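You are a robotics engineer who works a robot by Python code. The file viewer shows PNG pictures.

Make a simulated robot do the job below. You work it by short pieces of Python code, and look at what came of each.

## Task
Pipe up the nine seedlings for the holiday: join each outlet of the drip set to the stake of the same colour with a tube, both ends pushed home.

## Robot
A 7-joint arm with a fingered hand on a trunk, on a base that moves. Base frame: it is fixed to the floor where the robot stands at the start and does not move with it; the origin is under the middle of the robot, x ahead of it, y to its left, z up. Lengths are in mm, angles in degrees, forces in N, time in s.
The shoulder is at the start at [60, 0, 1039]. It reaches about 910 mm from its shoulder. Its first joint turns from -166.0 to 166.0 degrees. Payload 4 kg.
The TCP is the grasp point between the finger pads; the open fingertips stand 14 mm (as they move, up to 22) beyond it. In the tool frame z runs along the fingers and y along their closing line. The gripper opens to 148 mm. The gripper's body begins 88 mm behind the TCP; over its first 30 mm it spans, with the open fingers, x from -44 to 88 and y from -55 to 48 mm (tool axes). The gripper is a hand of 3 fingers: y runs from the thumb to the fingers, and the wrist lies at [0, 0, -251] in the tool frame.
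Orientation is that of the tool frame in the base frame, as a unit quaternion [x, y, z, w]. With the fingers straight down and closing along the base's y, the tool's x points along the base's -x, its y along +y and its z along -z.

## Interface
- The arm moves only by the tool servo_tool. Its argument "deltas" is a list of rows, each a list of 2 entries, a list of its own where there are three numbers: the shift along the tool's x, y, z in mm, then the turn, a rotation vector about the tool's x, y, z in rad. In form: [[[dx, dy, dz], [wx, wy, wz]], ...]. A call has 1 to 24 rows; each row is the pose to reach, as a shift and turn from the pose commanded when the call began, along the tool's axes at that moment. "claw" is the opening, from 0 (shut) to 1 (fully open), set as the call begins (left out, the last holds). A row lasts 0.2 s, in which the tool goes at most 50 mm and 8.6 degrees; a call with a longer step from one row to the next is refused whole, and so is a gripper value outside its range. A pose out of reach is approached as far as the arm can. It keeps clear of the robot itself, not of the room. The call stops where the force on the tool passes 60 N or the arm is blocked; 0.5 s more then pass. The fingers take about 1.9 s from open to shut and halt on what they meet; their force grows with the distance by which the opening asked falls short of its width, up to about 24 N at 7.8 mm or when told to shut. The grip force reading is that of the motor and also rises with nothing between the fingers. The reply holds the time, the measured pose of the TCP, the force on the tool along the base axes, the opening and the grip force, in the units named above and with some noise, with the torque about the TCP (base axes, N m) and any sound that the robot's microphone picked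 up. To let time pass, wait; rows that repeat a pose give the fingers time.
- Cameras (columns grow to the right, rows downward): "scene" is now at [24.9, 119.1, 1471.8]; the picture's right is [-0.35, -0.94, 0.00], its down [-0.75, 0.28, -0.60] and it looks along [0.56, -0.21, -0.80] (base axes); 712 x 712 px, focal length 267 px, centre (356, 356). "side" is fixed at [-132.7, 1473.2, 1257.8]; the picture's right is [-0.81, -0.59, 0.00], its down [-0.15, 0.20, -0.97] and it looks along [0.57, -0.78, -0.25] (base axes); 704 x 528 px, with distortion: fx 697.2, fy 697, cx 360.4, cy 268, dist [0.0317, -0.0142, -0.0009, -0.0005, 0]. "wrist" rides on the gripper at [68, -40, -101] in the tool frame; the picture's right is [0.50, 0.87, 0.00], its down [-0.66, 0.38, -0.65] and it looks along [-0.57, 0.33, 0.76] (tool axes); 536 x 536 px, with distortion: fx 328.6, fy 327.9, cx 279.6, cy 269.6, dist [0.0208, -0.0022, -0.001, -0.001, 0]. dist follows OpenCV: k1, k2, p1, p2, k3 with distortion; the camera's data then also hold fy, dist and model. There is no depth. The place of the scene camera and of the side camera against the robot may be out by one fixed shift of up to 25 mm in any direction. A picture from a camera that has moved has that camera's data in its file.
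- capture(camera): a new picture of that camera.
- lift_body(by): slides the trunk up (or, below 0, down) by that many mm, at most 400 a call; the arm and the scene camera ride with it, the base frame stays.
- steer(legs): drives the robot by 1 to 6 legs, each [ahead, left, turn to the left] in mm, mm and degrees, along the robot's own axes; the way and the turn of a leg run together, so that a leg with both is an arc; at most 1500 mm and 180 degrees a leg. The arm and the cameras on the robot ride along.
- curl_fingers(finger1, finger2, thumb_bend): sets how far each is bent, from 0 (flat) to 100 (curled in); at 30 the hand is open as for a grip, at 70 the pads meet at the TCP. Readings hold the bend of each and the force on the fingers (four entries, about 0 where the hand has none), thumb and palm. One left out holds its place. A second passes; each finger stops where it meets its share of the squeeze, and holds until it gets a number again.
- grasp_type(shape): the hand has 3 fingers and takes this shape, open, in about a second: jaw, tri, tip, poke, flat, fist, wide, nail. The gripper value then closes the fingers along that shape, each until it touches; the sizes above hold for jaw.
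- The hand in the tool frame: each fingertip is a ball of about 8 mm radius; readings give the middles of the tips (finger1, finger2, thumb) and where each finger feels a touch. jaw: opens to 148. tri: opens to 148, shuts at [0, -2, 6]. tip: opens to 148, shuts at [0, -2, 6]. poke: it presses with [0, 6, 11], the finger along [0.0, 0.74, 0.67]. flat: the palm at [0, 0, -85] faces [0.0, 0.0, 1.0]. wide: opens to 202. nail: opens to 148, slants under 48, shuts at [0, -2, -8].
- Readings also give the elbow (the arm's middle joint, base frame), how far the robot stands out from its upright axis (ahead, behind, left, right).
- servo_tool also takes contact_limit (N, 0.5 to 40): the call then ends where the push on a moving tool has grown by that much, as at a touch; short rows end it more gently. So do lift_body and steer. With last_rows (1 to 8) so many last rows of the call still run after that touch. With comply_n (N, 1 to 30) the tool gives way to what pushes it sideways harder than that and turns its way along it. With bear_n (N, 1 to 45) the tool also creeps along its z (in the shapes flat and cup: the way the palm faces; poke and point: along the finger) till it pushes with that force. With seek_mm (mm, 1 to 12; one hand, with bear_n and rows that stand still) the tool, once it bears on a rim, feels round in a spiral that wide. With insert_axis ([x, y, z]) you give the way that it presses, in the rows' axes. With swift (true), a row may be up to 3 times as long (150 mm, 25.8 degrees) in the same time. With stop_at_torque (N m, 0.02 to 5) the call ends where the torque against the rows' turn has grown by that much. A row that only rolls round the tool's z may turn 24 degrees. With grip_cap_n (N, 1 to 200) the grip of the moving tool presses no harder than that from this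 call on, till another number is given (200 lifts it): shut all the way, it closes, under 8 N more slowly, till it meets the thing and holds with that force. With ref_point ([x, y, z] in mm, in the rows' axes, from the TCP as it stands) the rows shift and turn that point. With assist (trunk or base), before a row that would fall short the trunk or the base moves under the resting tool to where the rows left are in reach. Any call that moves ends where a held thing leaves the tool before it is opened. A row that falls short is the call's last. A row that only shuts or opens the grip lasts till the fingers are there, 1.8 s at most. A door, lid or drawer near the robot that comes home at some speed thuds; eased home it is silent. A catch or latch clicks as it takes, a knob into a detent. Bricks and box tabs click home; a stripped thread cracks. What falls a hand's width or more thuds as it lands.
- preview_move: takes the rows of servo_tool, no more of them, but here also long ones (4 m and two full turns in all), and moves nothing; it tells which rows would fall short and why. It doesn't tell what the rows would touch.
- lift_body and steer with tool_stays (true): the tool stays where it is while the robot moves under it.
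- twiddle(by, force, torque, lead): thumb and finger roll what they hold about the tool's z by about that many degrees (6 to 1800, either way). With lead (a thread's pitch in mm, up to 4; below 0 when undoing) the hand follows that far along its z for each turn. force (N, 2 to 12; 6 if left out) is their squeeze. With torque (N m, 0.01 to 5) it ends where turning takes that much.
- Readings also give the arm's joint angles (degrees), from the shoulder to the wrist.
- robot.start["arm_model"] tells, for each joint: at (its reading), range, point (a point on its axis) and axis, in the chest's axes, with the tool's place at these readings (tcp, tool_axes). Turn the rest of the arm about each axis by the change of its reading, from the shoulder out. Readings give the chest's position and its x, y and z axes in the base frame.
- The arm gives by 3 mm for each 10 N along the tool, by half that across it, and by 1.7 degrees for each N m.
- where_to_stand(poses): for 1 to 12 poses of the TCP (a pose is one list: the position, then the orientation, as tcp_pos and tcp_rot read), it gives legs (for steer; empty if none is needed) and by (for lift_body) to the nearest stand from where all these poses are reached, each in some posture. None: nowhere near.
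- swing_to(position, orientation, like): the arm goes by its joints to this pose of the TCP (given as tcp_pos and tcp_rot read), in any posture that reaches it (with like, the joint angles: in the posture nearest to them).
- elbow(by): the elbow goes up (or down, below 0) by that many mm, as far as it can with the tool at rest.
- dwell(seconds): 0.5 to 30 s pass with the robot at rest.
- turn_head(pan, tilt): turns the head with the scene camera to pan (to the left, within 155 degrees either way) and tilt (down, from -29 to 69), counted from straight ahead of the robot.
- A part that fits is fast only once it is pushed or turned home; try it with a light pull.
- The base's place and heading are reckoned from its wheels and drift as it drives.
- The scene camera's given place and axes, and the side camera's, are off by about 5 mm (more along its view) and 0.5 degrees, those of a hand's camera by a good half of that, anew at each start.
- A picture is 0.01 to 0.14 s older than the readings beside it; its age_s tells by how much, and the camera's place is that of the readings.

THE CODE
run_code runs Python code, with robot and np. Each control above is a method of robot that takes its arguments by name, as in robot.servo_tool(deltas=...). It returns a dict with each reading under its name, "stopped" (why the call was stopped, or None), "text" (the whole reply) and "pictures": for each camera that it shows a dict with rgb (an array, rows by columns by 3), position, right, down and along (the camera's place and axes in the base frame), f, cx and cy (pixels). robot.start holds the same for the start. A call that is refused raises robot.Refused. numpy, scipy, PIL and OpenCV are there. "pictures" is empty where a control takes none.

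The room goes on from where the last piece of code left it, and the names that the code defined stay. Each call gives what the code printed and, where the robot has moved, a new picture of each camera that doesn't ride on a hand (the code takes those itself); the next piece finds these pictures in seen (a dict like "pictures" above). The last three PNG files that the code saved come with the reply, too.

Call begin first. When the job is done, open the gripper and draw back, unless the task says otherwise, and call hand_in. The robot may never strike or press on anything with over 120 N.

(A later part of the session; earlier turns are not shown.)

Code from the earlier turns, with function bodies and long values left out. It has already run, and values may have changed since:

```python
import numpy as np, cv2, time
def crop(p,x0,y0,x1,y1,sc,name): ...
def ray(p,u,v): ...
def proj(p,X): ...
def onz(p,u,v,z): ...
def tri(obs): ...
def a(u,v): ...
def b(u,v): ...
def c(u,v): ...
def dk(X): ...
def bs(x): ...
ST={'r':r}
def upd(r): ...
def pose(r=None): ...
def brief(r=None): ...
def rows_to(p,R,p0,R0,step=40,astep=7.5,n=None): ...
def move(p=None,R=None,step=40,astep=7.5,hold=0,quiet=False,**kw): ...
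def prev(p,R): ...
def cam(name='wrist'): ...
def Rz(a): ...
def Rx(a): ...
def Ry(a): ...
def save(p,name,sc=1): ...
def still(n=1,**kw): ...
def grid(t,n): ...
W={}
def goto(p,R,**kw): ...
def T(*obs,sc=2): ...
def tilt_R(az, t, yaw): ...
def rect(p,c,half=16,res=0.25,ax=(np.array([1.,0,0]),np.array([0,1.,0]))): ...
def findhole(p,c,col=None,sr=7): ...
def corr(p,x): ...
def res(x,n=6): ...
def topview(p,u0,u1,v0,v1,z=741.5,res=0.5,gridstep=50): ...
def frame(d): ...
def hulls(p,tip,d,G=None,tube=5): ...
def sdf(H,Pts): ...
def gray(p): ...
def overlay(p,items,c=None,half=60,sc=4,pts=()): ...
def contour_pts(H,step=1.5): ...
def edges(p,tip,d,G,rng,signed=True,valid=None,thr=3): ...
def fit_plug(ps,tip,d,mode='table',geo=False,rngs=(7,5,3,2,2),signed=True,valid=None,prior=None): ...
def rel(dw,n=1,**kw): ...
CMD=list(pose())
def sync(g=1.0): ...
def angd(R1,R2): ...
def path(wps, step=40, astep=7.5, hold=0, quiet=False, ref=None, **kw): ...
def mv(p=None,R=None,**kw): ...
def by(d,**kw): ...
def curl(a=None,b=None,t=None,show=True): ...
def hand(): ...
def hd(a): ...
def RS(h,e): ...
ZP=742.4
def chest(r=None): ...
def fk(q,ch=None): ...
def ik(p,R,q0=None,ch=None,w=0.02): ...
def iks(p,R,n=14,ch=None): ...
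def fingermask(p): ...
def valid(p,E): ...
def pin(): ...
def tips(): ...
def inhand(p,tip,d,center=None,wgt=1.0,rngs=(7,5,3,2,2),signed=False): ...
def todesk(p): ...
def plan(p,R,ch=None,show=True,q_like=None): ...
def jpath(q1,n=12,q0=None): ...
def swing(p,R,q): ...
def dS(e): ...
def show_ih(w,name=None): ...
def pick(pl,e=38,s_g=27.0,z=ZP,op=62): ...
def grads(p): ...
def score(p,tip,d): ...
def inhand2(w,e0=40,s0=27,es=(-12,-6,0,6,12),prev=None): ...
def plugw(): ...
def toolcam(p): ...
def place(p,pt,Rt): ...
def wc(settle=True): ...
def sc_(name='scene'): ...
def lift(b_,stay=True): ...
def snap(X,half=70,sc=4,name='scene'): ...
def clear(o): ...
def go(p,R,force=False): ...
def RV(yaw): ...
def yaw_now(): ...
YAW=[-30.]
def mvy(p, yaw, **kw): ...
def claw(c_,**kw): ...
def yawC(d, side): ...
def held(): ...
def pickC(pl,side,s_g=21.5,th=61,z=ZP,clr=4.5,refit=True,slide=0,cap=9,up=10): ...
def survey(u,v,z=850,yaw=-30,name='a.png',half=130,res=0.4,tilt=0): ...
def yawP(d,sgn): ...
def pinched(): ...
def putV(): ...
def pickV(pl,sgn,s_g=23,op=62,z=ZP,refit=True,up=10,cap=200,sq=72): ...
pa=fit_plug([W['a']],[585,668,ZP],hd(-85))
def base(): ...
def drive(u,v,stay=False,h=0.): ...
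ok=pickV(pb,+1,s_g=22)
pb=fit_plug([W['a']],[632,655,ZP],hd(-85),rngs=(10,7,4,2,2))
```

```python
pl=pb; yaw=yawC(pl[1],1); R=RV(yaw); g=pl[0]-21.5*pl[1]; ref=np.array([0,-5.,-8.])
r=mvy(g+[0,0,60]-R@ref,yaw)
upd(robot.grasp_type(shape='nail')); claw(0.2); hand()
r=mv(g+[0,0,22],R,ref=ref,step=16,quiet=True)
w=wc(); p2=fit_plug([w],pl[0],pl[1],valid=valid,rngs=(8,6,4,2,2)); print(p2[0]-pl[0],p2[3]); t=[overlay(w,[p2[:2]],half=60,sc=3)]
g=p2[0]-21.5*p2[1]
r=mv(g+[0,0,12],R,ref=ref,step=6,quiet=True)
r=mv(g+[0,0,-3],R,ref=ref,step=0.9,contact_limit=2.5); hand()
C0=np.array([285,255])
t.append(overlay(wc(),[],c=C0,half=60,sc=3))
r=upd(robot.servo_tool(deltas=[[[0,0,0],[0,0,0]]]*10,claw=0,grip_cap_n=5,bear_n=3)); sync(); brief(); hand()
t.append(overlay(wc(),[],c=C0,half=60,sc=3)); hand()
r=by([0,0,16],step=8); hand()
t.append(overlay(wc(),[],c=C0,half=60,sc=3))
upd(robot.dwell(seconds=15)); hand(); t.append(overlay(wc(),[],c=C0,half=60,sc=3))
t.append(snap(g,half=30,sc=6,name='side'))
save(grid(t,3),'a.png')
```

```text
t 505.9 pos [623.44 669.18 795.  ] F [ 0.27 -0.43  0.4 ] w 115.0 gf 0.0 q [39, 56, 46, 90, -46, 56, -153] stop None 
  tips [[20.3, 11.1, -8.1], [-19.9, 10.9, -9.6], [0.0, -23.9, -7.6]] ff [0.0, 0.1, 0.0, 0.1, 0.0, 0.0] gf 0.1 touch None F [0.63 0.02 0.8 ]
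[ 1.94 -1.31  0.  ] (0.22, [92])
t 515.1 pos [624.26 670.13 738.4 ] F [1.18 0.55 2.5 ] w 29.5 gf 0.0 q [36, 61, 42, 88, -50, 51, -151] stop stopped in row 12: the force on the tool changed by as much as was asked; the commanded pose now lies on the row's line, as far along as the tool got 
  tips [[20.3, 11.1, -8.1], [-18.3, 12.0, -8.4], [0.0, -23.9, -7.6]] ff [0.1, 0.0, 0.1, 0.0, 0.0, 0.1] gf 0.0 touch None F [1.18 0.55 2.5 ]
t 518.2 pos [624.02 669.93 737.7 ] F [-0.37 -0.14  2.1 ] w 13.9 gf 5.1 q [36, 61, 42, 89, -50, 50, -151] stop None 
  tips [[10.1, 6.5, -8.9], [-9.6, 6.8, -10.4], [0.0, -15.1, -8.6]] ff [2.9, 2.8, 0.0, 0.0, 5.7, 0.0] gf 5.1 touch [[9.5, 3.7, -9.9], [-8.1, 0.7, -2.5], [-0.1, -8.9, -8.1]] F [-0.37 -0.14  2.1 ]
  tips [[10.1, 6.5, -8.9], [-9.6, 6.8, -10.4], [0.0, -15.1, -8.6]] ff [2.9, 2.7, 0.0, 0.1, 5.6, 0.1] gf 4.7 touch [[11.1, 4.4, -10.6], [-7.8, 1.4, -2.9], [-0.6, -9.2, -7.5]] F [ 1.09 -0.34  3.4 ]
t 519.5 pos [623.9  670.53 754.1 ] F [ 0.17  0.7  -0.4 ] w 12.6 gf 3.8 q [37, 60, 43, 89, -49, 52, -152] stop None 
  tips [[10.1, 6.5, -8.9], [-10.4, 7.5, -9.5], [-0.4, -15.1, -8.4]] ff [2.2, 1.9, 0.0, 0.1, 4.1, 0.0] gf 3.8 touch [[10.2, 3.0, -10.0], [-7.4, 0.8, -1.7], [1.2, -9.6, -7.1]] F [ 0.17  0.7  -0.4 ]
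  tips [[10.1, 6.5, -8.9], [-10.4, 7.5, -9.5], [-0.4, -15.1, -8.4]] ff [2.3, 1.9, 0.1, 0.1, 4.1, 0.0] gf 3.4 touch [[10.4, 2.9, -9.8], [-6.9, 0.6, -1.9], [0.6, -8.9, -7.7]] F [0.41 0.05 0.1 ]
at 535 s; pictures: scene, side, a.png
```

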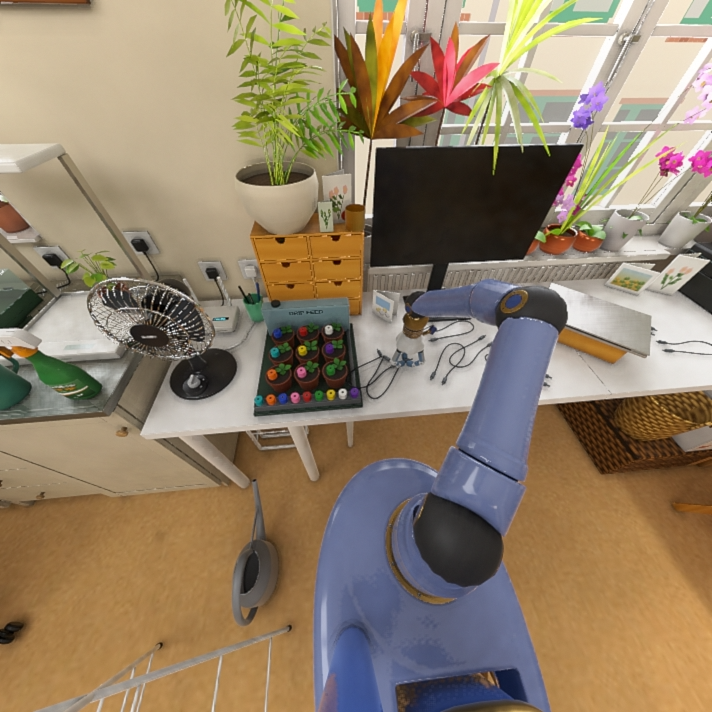

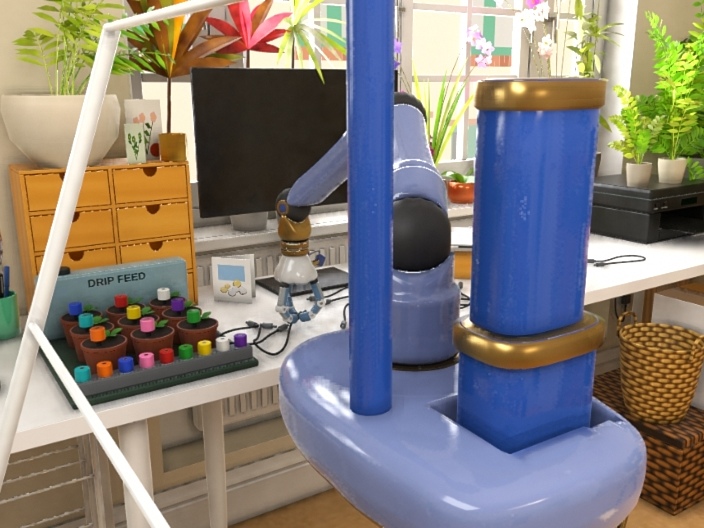

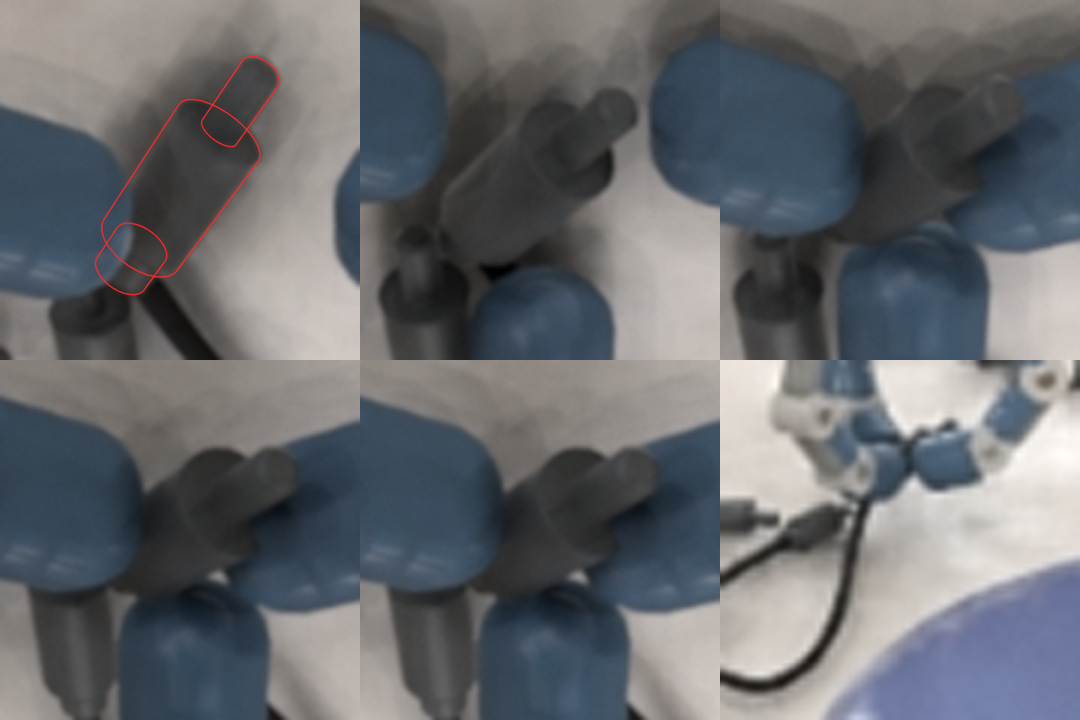

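```python
r=path([([590,650,756],None),([480,650,756],None)],step=14); hand()
t=[snap([560,740,760],half=60,sc=4)]
if held():
    r=path([([395,650,756],None),([390,650,715],None)],step=14); hand()
    t+=[snap([520,740,760],half=60,sc=4)]
save(grid(t,2),'a.png')
```

```text
t 538.1 pos [479.52 650.23 754.8 ] F [ 0.16 -0.15  0.  ] w 12.5 gf 4.3 q [49, 44, 41, 122, -54, 34, -144] stop None 
  tips [[10.1, 6.5, -8.9], [-10.4, 7.5, -9.5], [-0.4, -15.1, -8.4]] ff [2.3, 1.6, 0.0, 0.0, 4.0, 0.1] gf 4.3 touch [[9.3, 2.5, -9.8], [-7.2, 0.2, -2.3], [0.6, -9.3, -7.1]] F [ 0.16 -0.15  0.  ]
t 540.7 pos [390.01 651.08 714.9 ] F [ 0.07  0.67 -0.9 ] w 12.3 gf 3.6 q [44, 41, 25, 138, -76, 17, -124] stop None 
  tips [[10.1, 6.5, -8.9], [-10.4, 7.5, -9.5], [-0.4, -15.1, -8.4]] ff [2.4, 0.7, 0.1, 0.0, 3.0, 0.0] gf 3.6 touch [[9.9, 3.4, -10.1], [-6.9, -0.7, -2.2], [0.9, -9.0, -7.9]] F [ 0.07  0.67 -0.9 ]
at 542 s; pictures: scene, side, a.png
```

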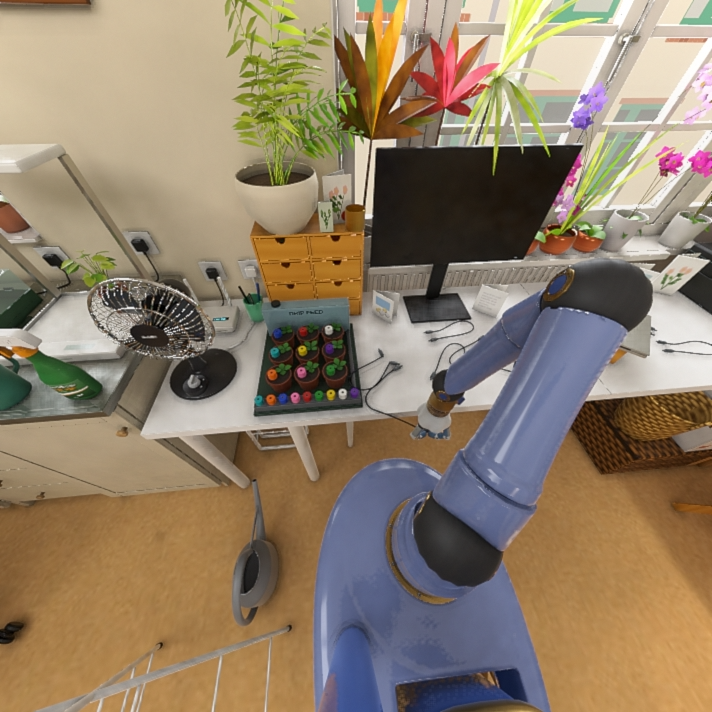

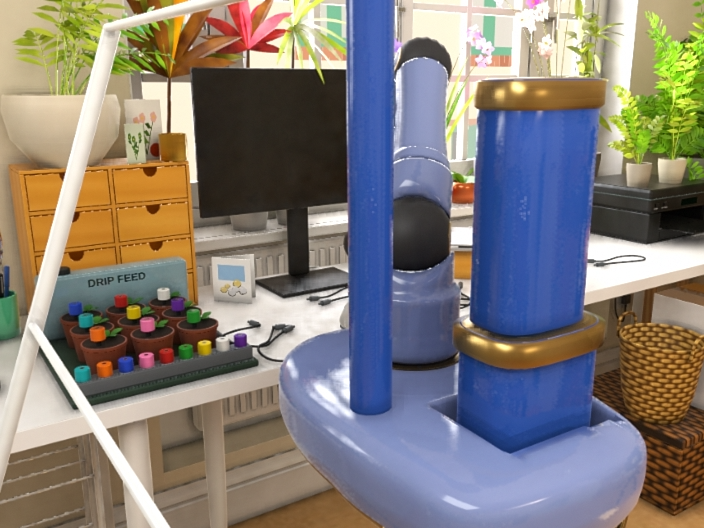

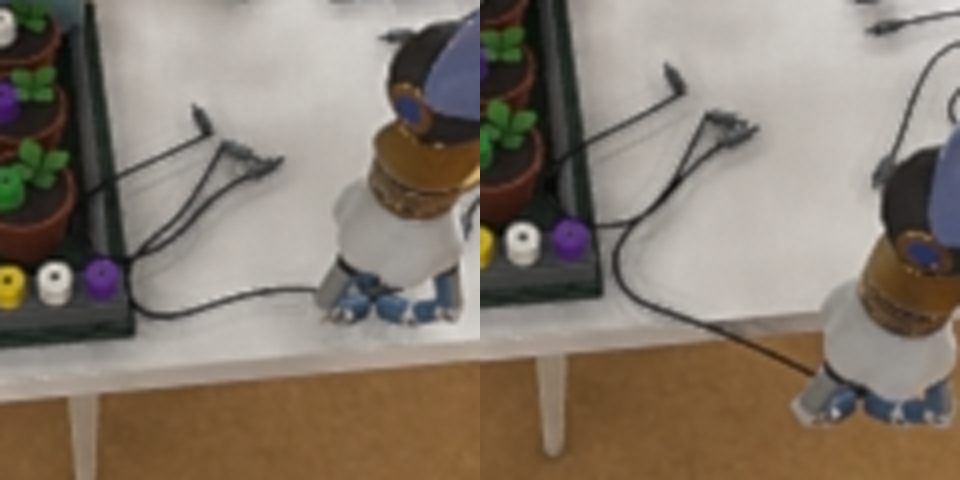

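```python
r=path([([395,650,775],None),([520,620,800],None),([640,580,815],None)],step=16); hand()
t=[snap([600,700,760],half=60,sc=4)]
r=mvy([700,520,815],YAW[0],step=14); hand()
t+=[snap([600,680,760],half=60,sc=4),snap([600,680,760],half=60,sc=4,name='side')]
save(grid(t,3),'a.png')
```

```text
t 550.4 pos [638.24 579.2  813.2 ] F [-0.6  -0.12  0.1 ] w 11.8 gf 3.6 q [44, 58, 46, 78, -44, 62, -167] stop None 
  tips [[10.1, 6.5, -8.9], [-9.9, 6.3, -9.5], [-0.4, -15.1, -8.4]] ff [2.2, 0.4, 0.0, 0.0, 2.4, 0.0] gf 3.6 touch [[9.5, 2.3, -8.2], [-5.8, 2.3, -5.2], [1.5, -9.0, -6.6]] F [-0.6  -0.12  0.1 ]
t 552.5 pos [699.73 517.14 814.7 ] F [-0.78 -0.19 -0.1 ] w 11.4 gf 4.0 q [44, 87, 90, 47, -88, 92, -172] stop None 
  tips [[10.1, 6.5, -8.9], [-8.4, 7.2, -9.9], [0.4, -13.7, -7.8]] ff [4.3, 1.8, 0.1, 0.0, 4.1, 0.0] gf 4.0 touch [[8.0, 1.8, -6.2], [-6.8, 1.9, -3.3], [2.5, -8.8, -7.2]] F [-0.78 -0.19 -0.1 ]
at 554 s; pictures: scene, side, a.png
```

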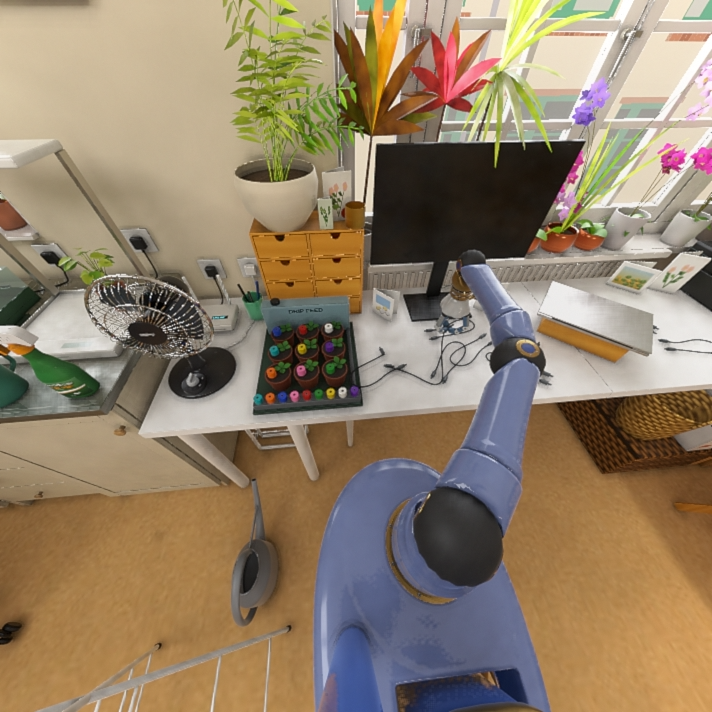

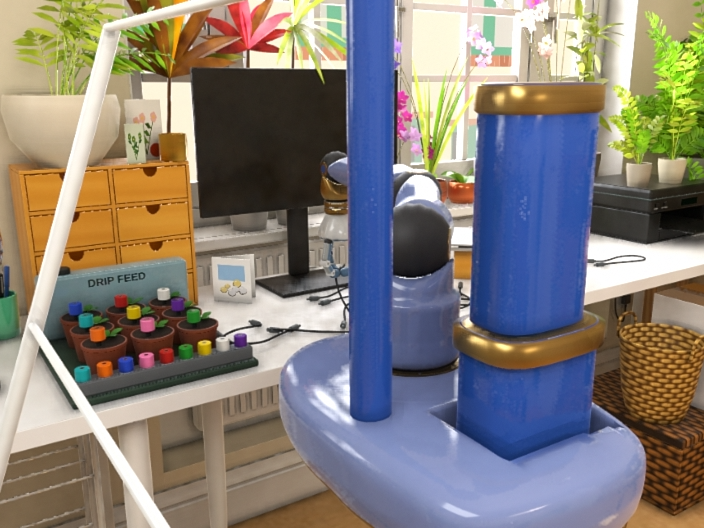

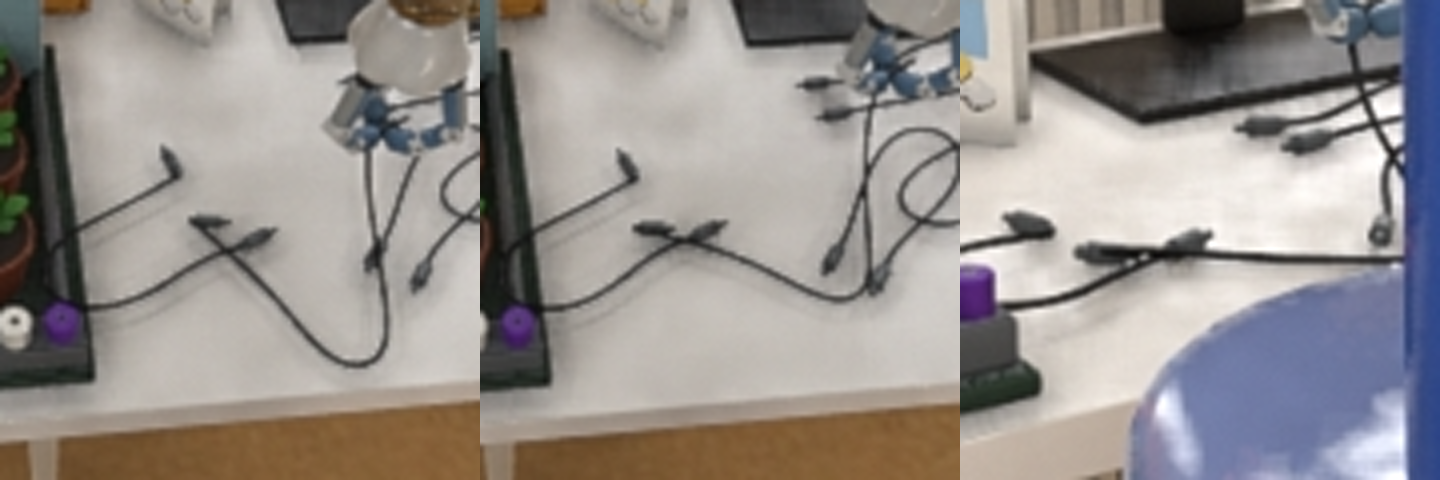

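```python
r=mvy([650,570,950],50,step=16); hand(); upd(robot.dwell(seconds=1))
t=[snap([620,640,800],half=60,sc=4),snap([600,680,800],half=60,sc=4,name='side')]
r=mvy([560,600,880],20,step=14); hand()
t+=[snap([600,640,780],half=60,sc=4)]
r=mvy([480,610,800],0,step=14); hand()
t+=[snap([560,640,760],half=60,sc=4)]
save(grid(t,2),'a.png')
```

```text
t 556.9 pos [650.68 569.85 950.5 ] F [ 0.71  0.37 -0.3 ] w 10.8 gf 3.9 q [52, 72, 92, 66, -74, 99, -125] stop None 
  tips [[10.1, 6.5, -8.9], [-8.9, 6.0, -9.3], [0.4, -13.7, -7.8]] ff [3.5, 1.4, 0.0, 0.0, 3.7, 0.1] gf 3.9 touch [[9.0, 2.3, -6.1], [-5.2, 1.7, -2.8], [2.2, -8.9, -6.1]] F [ 0.71  0.37 -0.3 ]
t 560.4 pos [560.35 601.87 880.7 ] F [ 0.16 -0.15 -0.1 ] w 10.7 gf 3.6 q [68, 73, 90, 99, -73, 87, -80] stop None 
  tips [[10.1, 6.5, -8.9], [-8.9, 6.0, -9.3], [0.4, -13.7, -7.8]] ff [3.3, 1.2, 0.1, 0.0, 3.7, 0.0] gf 3.6 touch [[8.1, 2.0, -6.8], [-6.3, 1.7, -3.1], [1.9, -8.8, -7.0]] F [ 0.16 -0.15 -0.1 ]
t 562.6 pos [480.89 610.41 797.7 ] F [-0.41 -0.05 -0.1 ] w 10.7 gf 3.3 q [78, 75, 83, 119, -80, 77, -51] stop None 
  tips [[10.1, 6.5, -8.9], [-8.9, 6.0, -9.3], [0.4, -13.7, -7.8]] ff [3.3, 1.3, 0.0, 0.1, 3.6, 0.0] gf 3.3 touch [[7.5, 1.8, -7.1], [-6.0, 1.9, -2.9], [2.3, -9.2, -7.1]] F [-0.41 -0.05 -0.1 ]
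at 564 s; pictures: scene, side, a.png
```

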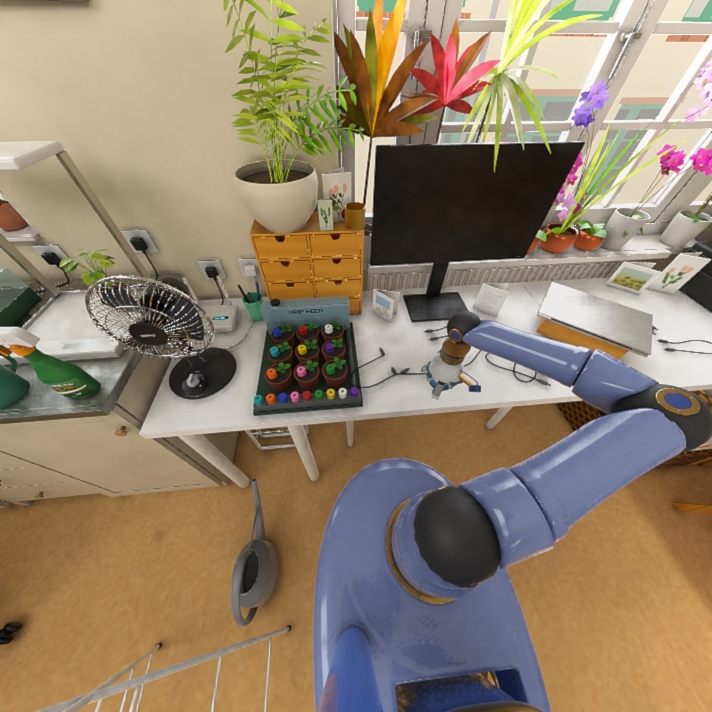

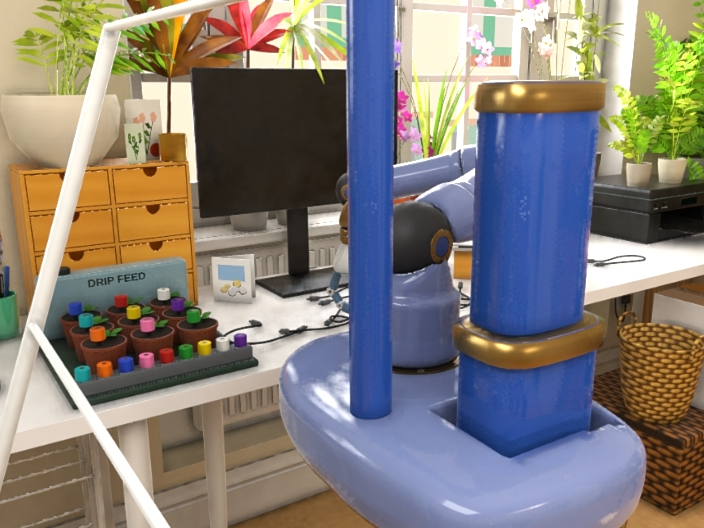

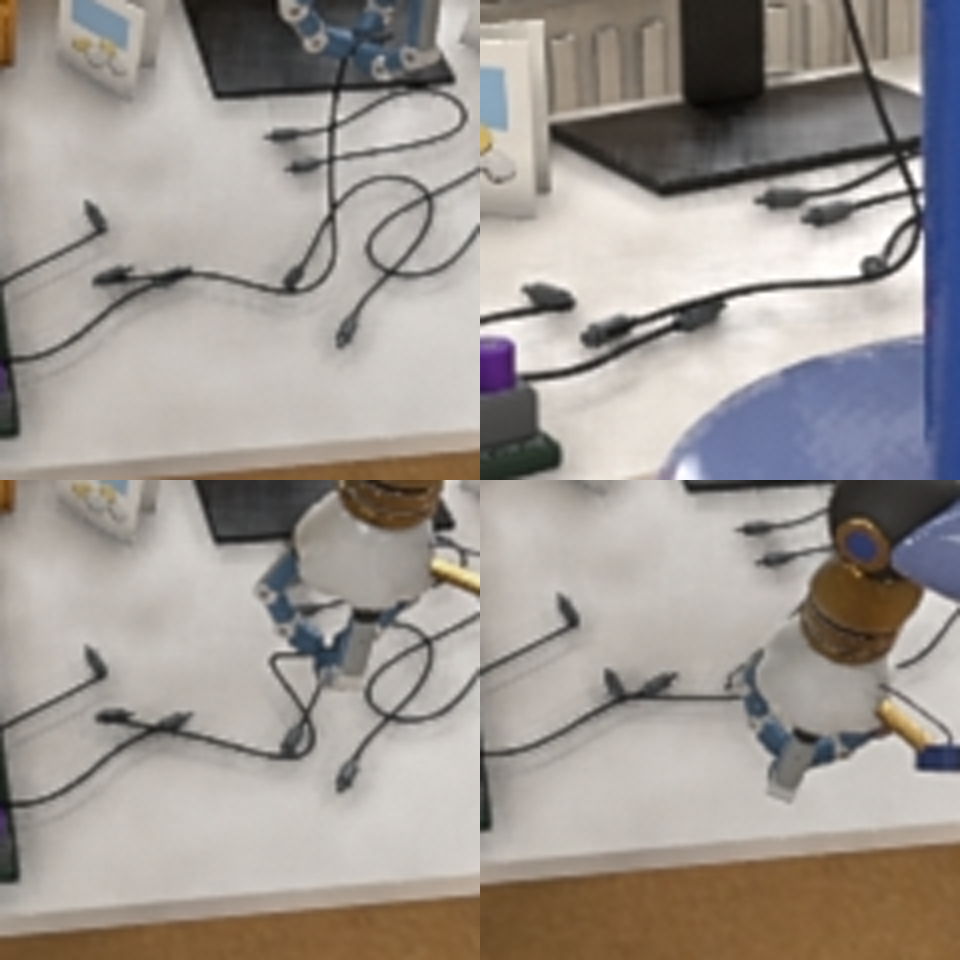

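```python
def elb(b_=300):
    r=upd(robot.elbow(by=b_)); brief(); return r
elb(250); hand()
w=wc(); save(np.hstack([w['rgb'],snap([560,640,760],half=67,sc=4)]),'a.png',1.3)
```

```text
t 568.3 pos [482.36 609.89 797.7 ] F [-0.7   0.17  0.1 ] w 10.8 gf 3.8 q [27, 30, 7, 119, -7, 31, -105] stop None 
  tips [[10.1, 6.5, -8.9], [-8.6, 5.9, -10.4], [0.4, -13.7, -7.8]] ff [3.1, 0.9, 0.0, 0.1, 3.2, 0.0] gf 3.8 touch [[8.1, 1.5, -7.8], [-5.6, 1.4, -2.9], [2.1, -8.3, -7.1]] F [-0.7   0.17  0.1 ]
at 569 s; pictures: scene, side, a.png
```

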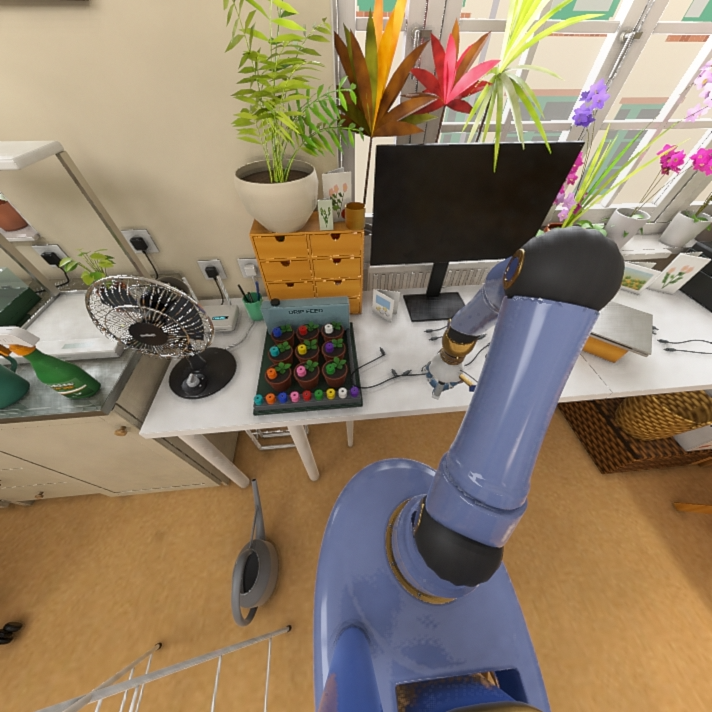

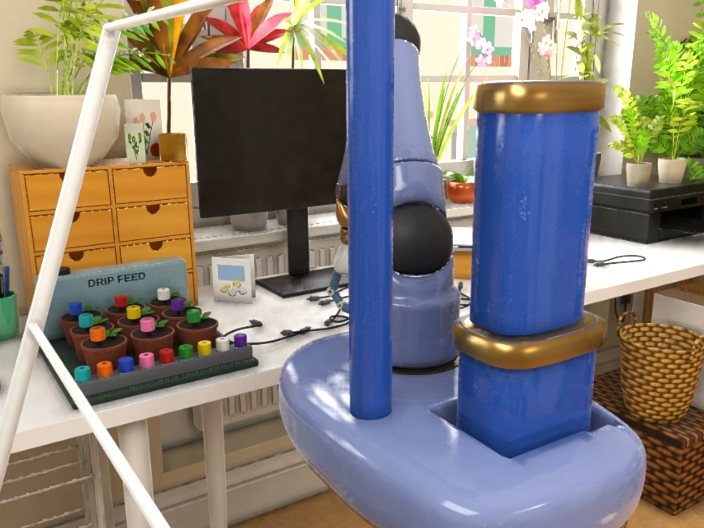

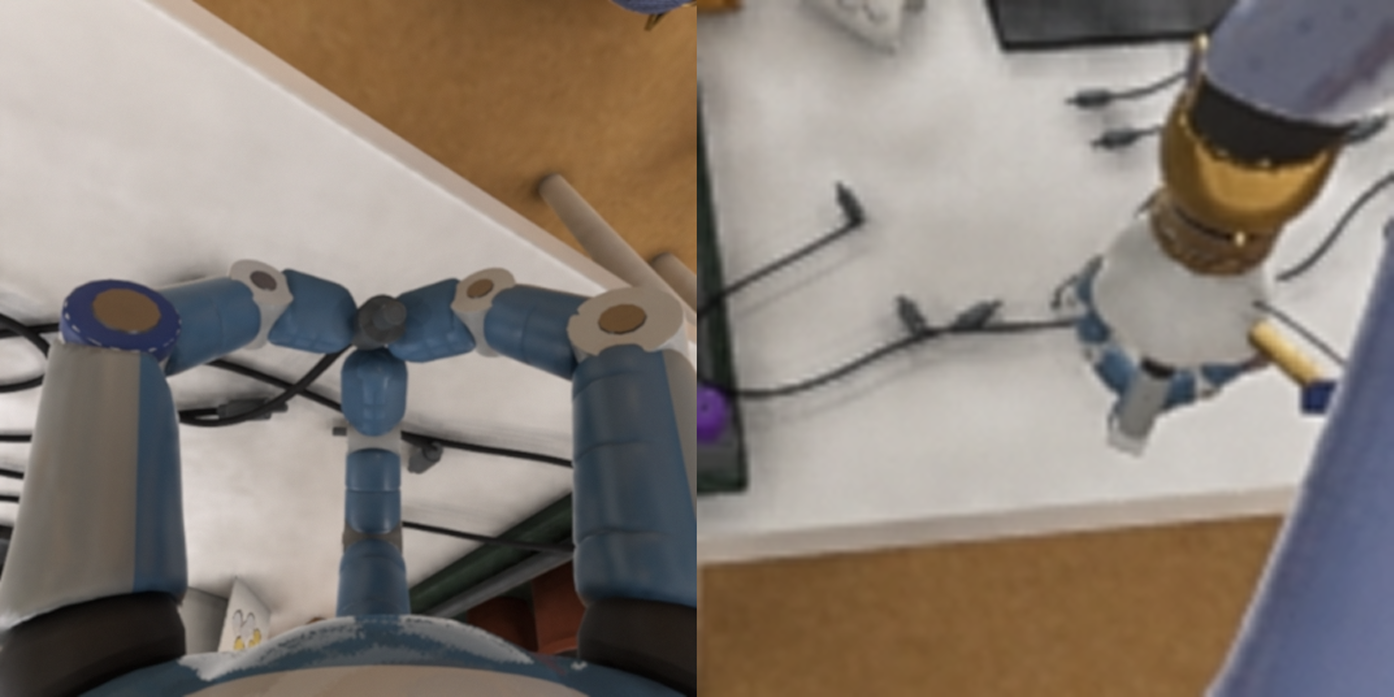

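```python
r=path([([400,590,775],None),([385,585,725],None),([390,585,690],None)],step=12); hand()
w=wc(); save(np.hstack([w['rgb'],snap([520,600,740],half=67,sc=4)]),'a.png',1.3)
```

```text
t 572.4 pos [388.67 584.97 691.3 ] F [ 0.28 -0.75  0.5 ] w 10.9 gf 3.2 q [32, 42, 2, 132, -12, 6, -109] stop None 
  tips [[10.1, 6.5, -8.9], [-8.6, 5.9, -10.4], [0.4, -13.7, -7.8]] ff [2.8, 2.0, 0.1, 0.1, 3.0, 0.0] gf 3.2 touch [[9.0, 1.3, -5.4], [-5.1, 2.1, -4.8], [2.1, -9.1, -7.6]] F [ 0.28 -0.75  0.5 ]
at 573 s; pictures: scene, side, a.png
```

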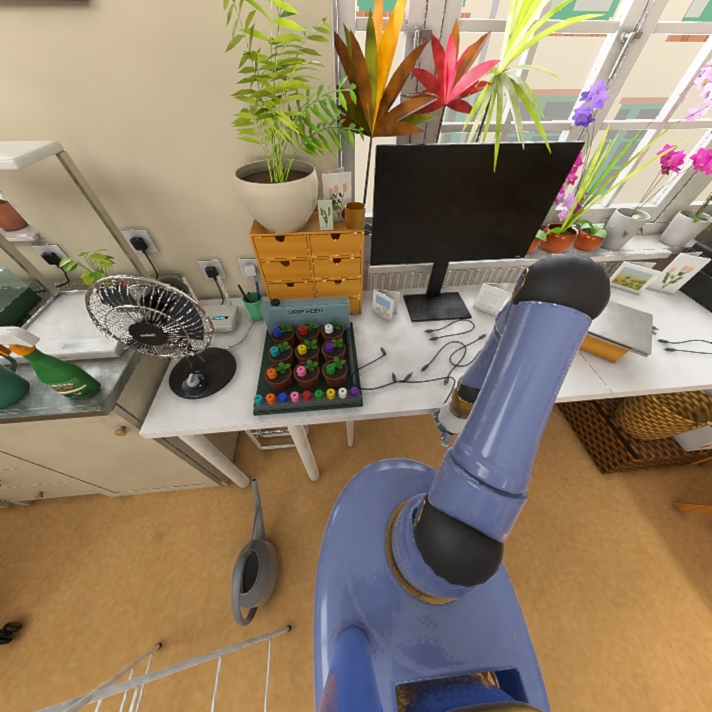

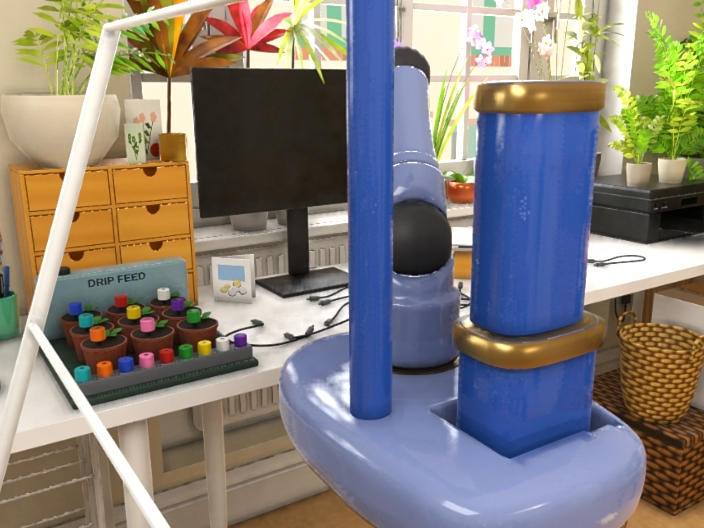

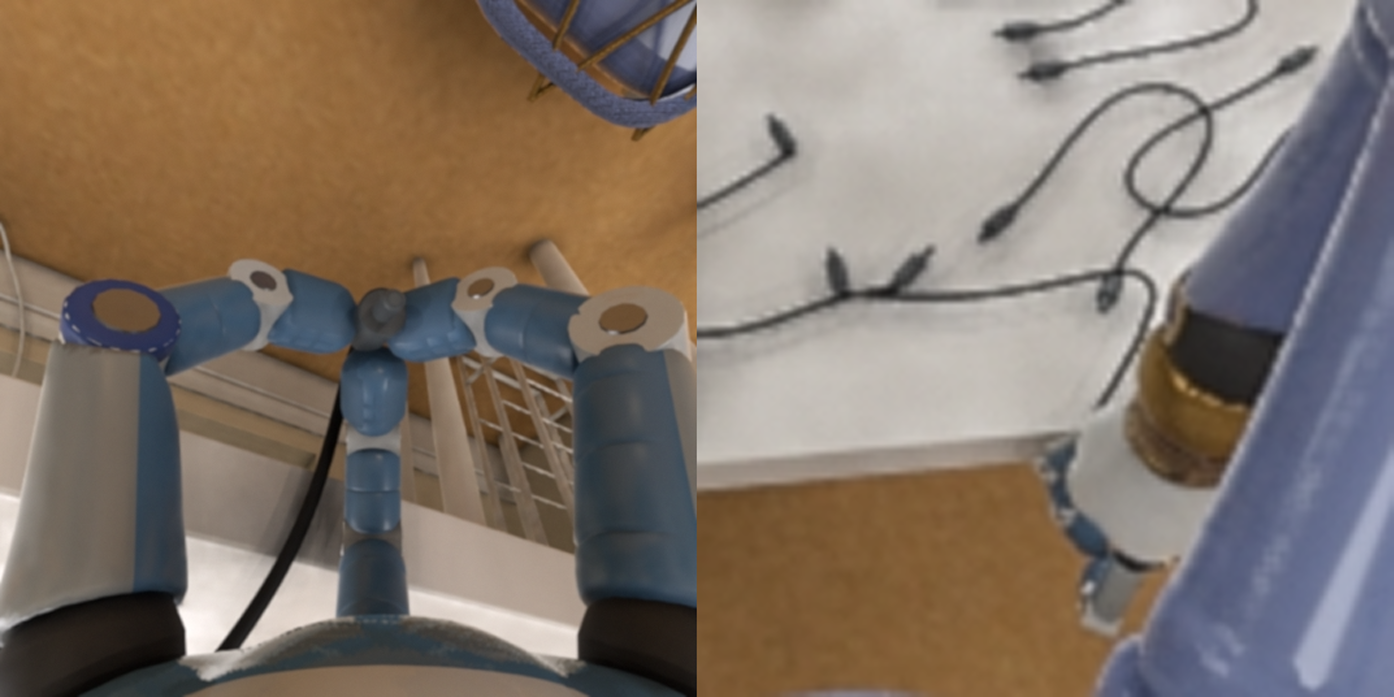

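```python
claw(0.27); upd(robot.dwell(seconds=1.5)); w1=wc()
r=by([-15,0,45],step=15); upd(robot.grasp_type(shape='jaw')) if False else None
upd(robot.dwell(seconds=2)); w2=wc(); w3=wc()
save(np.hstack([w1['rgb'],w2['rgb'],w3['rgb']]),'a.png')
```

```text
t 580.5 pos [372.7 586.6 736.1] F [0.36 0.46 0.3 ] w 39.8 gf 0.1 q [36, 33, 4, 136, -12, 11, -110] stop None
at 584 s; pictures: scene, side, a.png
```

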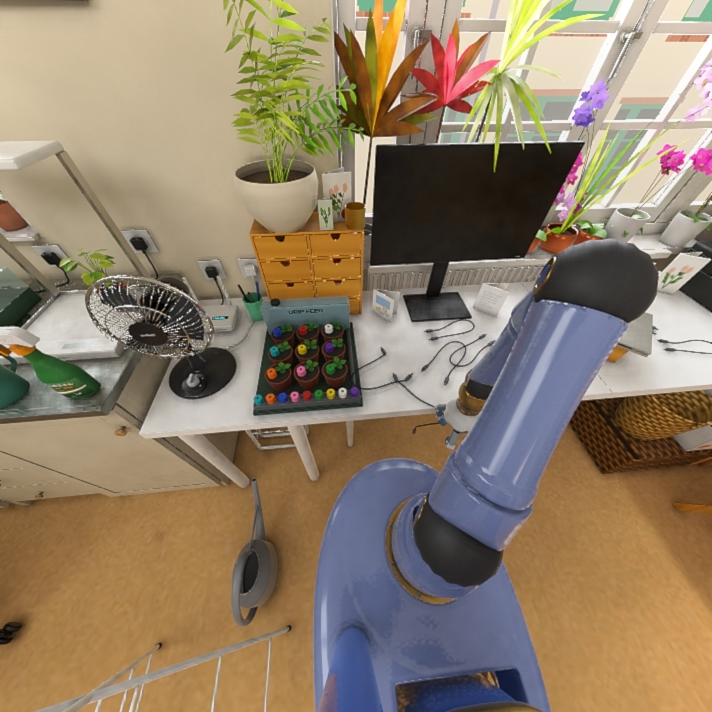

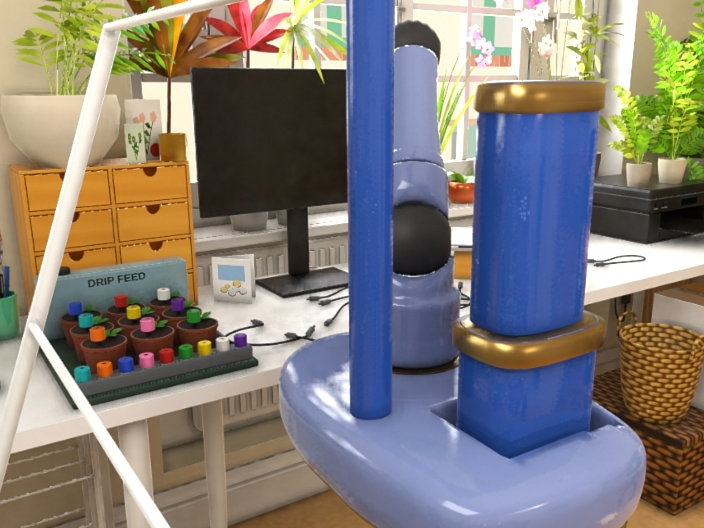

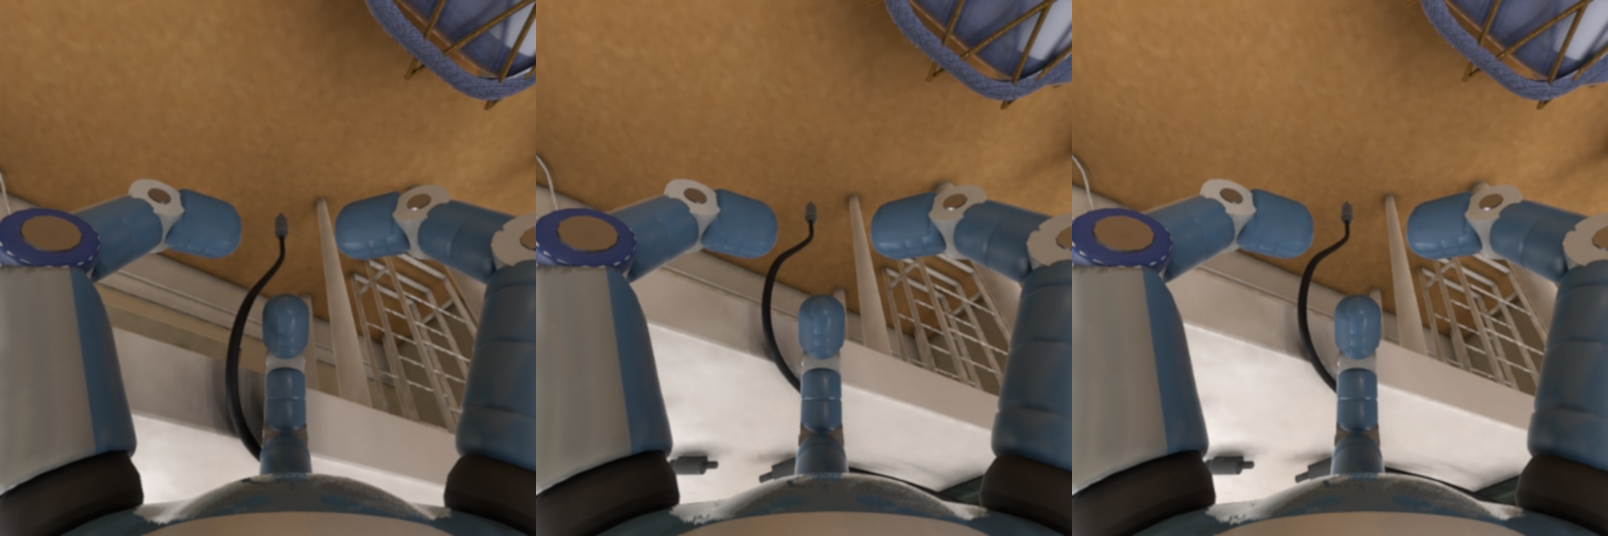

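```python
S1=cam('scene')
X=tri([(w1,281,225),(w2,274,211),(S1,414,431)]); print(X, tri([(w1,281,225),(w2,274,211)]))
r=by([-10,0,30],quiet=True)
upd(robot.grasp_type(shape='jaw')); sync(); claw(0.6); brief()
save(np.hstack([cv2.resize(w2['rgb'][170:420,180:430],(750,750),interpolation=cv2.INTER_CUBIC),snap([470,660,700],half=62,sc=6)[:744].repeat(1,0).copy() if False else cv2.resize(snap([470,660,700],half=62,sc=6),(750,750))]),'a.png')
```

```text
(array([486.41, 636.69, 507.94]), [5.6, 5.1, 10.5]) (array([468.37, 630.22, 529.85]), [0.7, 0.7])
t 587.6 pos [362.4  584.48 765.  ] F [ 0.08 -0.5  -0.3 ] w 88.9 gf 0.1 q [38, 26, 6, 138, -9, 16, -115] stop None
at 588 s; pictures: scene, side, a.png
```

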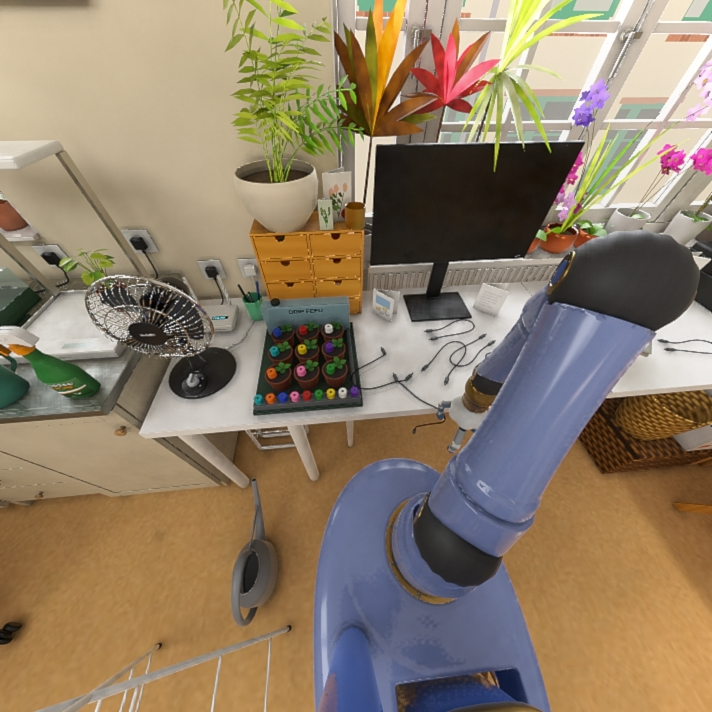

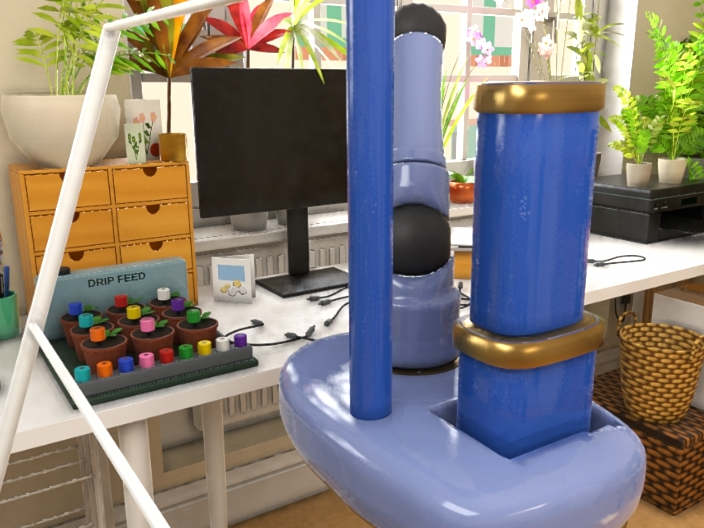

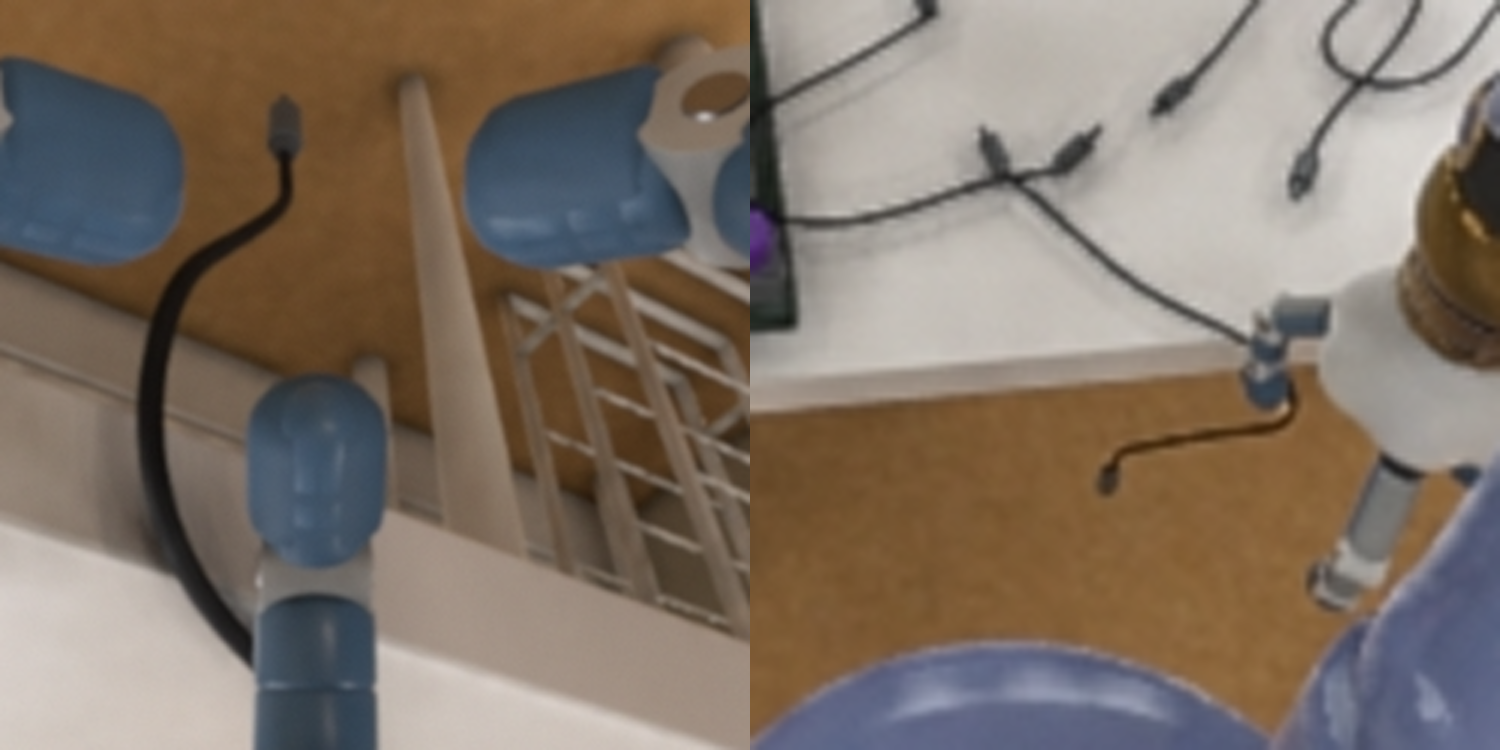

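```python
def chs(u,v,z): return (np.array([u,v,z],float),np.eye(3))
def swiv(q,ch):
    pts=fk(q,ch)[2]; return pts[3].round()
for b_ in [(-50,630,890),(-100,630,740),(0,350,890),(-50,350,740),(0,900,890),(-50,900,740)]:
    ch=chs(*b_); print(b_)
    for p,R in [([468,630,540],tilt_R(180,25,-60)),([468,630,540],tilt_R(150,25,-60)),([420,630,560],tilt_R(0,0,-60))]:
        q=plan(np.array(p,float),R,ch,show=False); print('   ',q.round().astype(int),swiv(q,ch))
```

```text
(-50, 630, 890)
    [  22   53   24  124 -144   24  102] [ 282.  537. 1068.]
    [  -6   50    2  121 -122   20   98] [ 289.  661. 1080.]
    [ -1  45  -1 115   1  20 -31] [ 274.  632. 1102.]
(-100, 630, 740)
    [ 27  33  32 118 -65  17  28] [ 155.  553. 1006.]
    [-25  33 -21 114 -14  16  -8] [ 156.  706. 1006.]
    [ -6  31  -7 104   5  46 -34] [ 163.  646. 1010.]
(0, 350, 890)
    [ -39   52    4  112 -100   20  109] [ 281.  535. 1068.]
    [-72  62 -33 101  12  19  14] [ 176.  640. 1020.]
    [-45  49  -8 104  14  27  -4] [ 263.  542. 1082.]
(-50, 350, 740)
    [-53  36 -18 107 -15  20  23] [154. 522. 993.]
    [-60  42 -24  96 -13  37  23] [150. 559. 966.]
    [-37  36  -3  95   3  50   2] [193. 484. 992.]
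(0, 900, 890)
    [  77   64   42  113 -104   16   13] [ 154.  600. 1016.]
    [  54   53   22  118 -140   18   65] [ 242.  673. 1064.]
    [ 30  49  -9 106  15  27 -79] [ 298.  757. 1084.]
(-50, 900, 740)
    [  37   34    0  109   42   23 -104] [ 182.  768. 1000.]
    [  10   34  -25  113   52   16 -107] [ 219.  846. 1001.]
    [ 26  35 -10  96   8  49 -69] [209. 797. 994.]
at 588 s; pictures: none, as the robot has not moved
```

```python
drive(-50,753); drive(-50,380)
r=upd(robot.lift_body(by=-290,tool_stays=True)); sync(); brief()
r=upd(robot.turn_head(pan=25,tilt=50))
r=go([340,560,640],tilt_R(170,15,-10))
W['h1']=wc()
r=mv([370,670,600],tilt_R(160,25,-60))
W['h2']=wc()
save(np.hstack([W['h1']['rgb'],W['h2']['rgb']]),'a.png',1.4)
```

```text
base (array([-48.79, 753.45]), -0.6000000000000014) None
base (array([-50.44, 379.2 ]), -0.5) None
t 597.5 pos [260.66 210.25 766.6 ] F [-0.4   0.49 -0.1 ] w 88.9 gf 0.0 q [44, -9, 10, 117, 2, 72, -125] stop None 
plan [-36   5   0 128 -17  38 -32] err 0.0 elbow [  62.64  419.2  1075.04]
 tcp [260. 213. 640.] [364. 560. 766.]  wrist [260. 212. 882.] [ 332.  571. 1017.]  elbow [  -0.  380. 1075.] [  63.  419. 1082.]
t 601.3 pos [340.02 558.87 640.5 ] F [-0.42  0.27  1.2 ] w 88.9 gf 0.0 q [-35, 5, 2, 127, -18, 38, -30] stop None 
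t 603.8 pos [369.71 670.1  600.8 ] F [-0.53 -0.3   0.  ] w 88.9 gf 0.1 q [-57, 24, -6, 112, -34, 41, 47] stop None
at 604 s; pictures: scene, side, a.png
```

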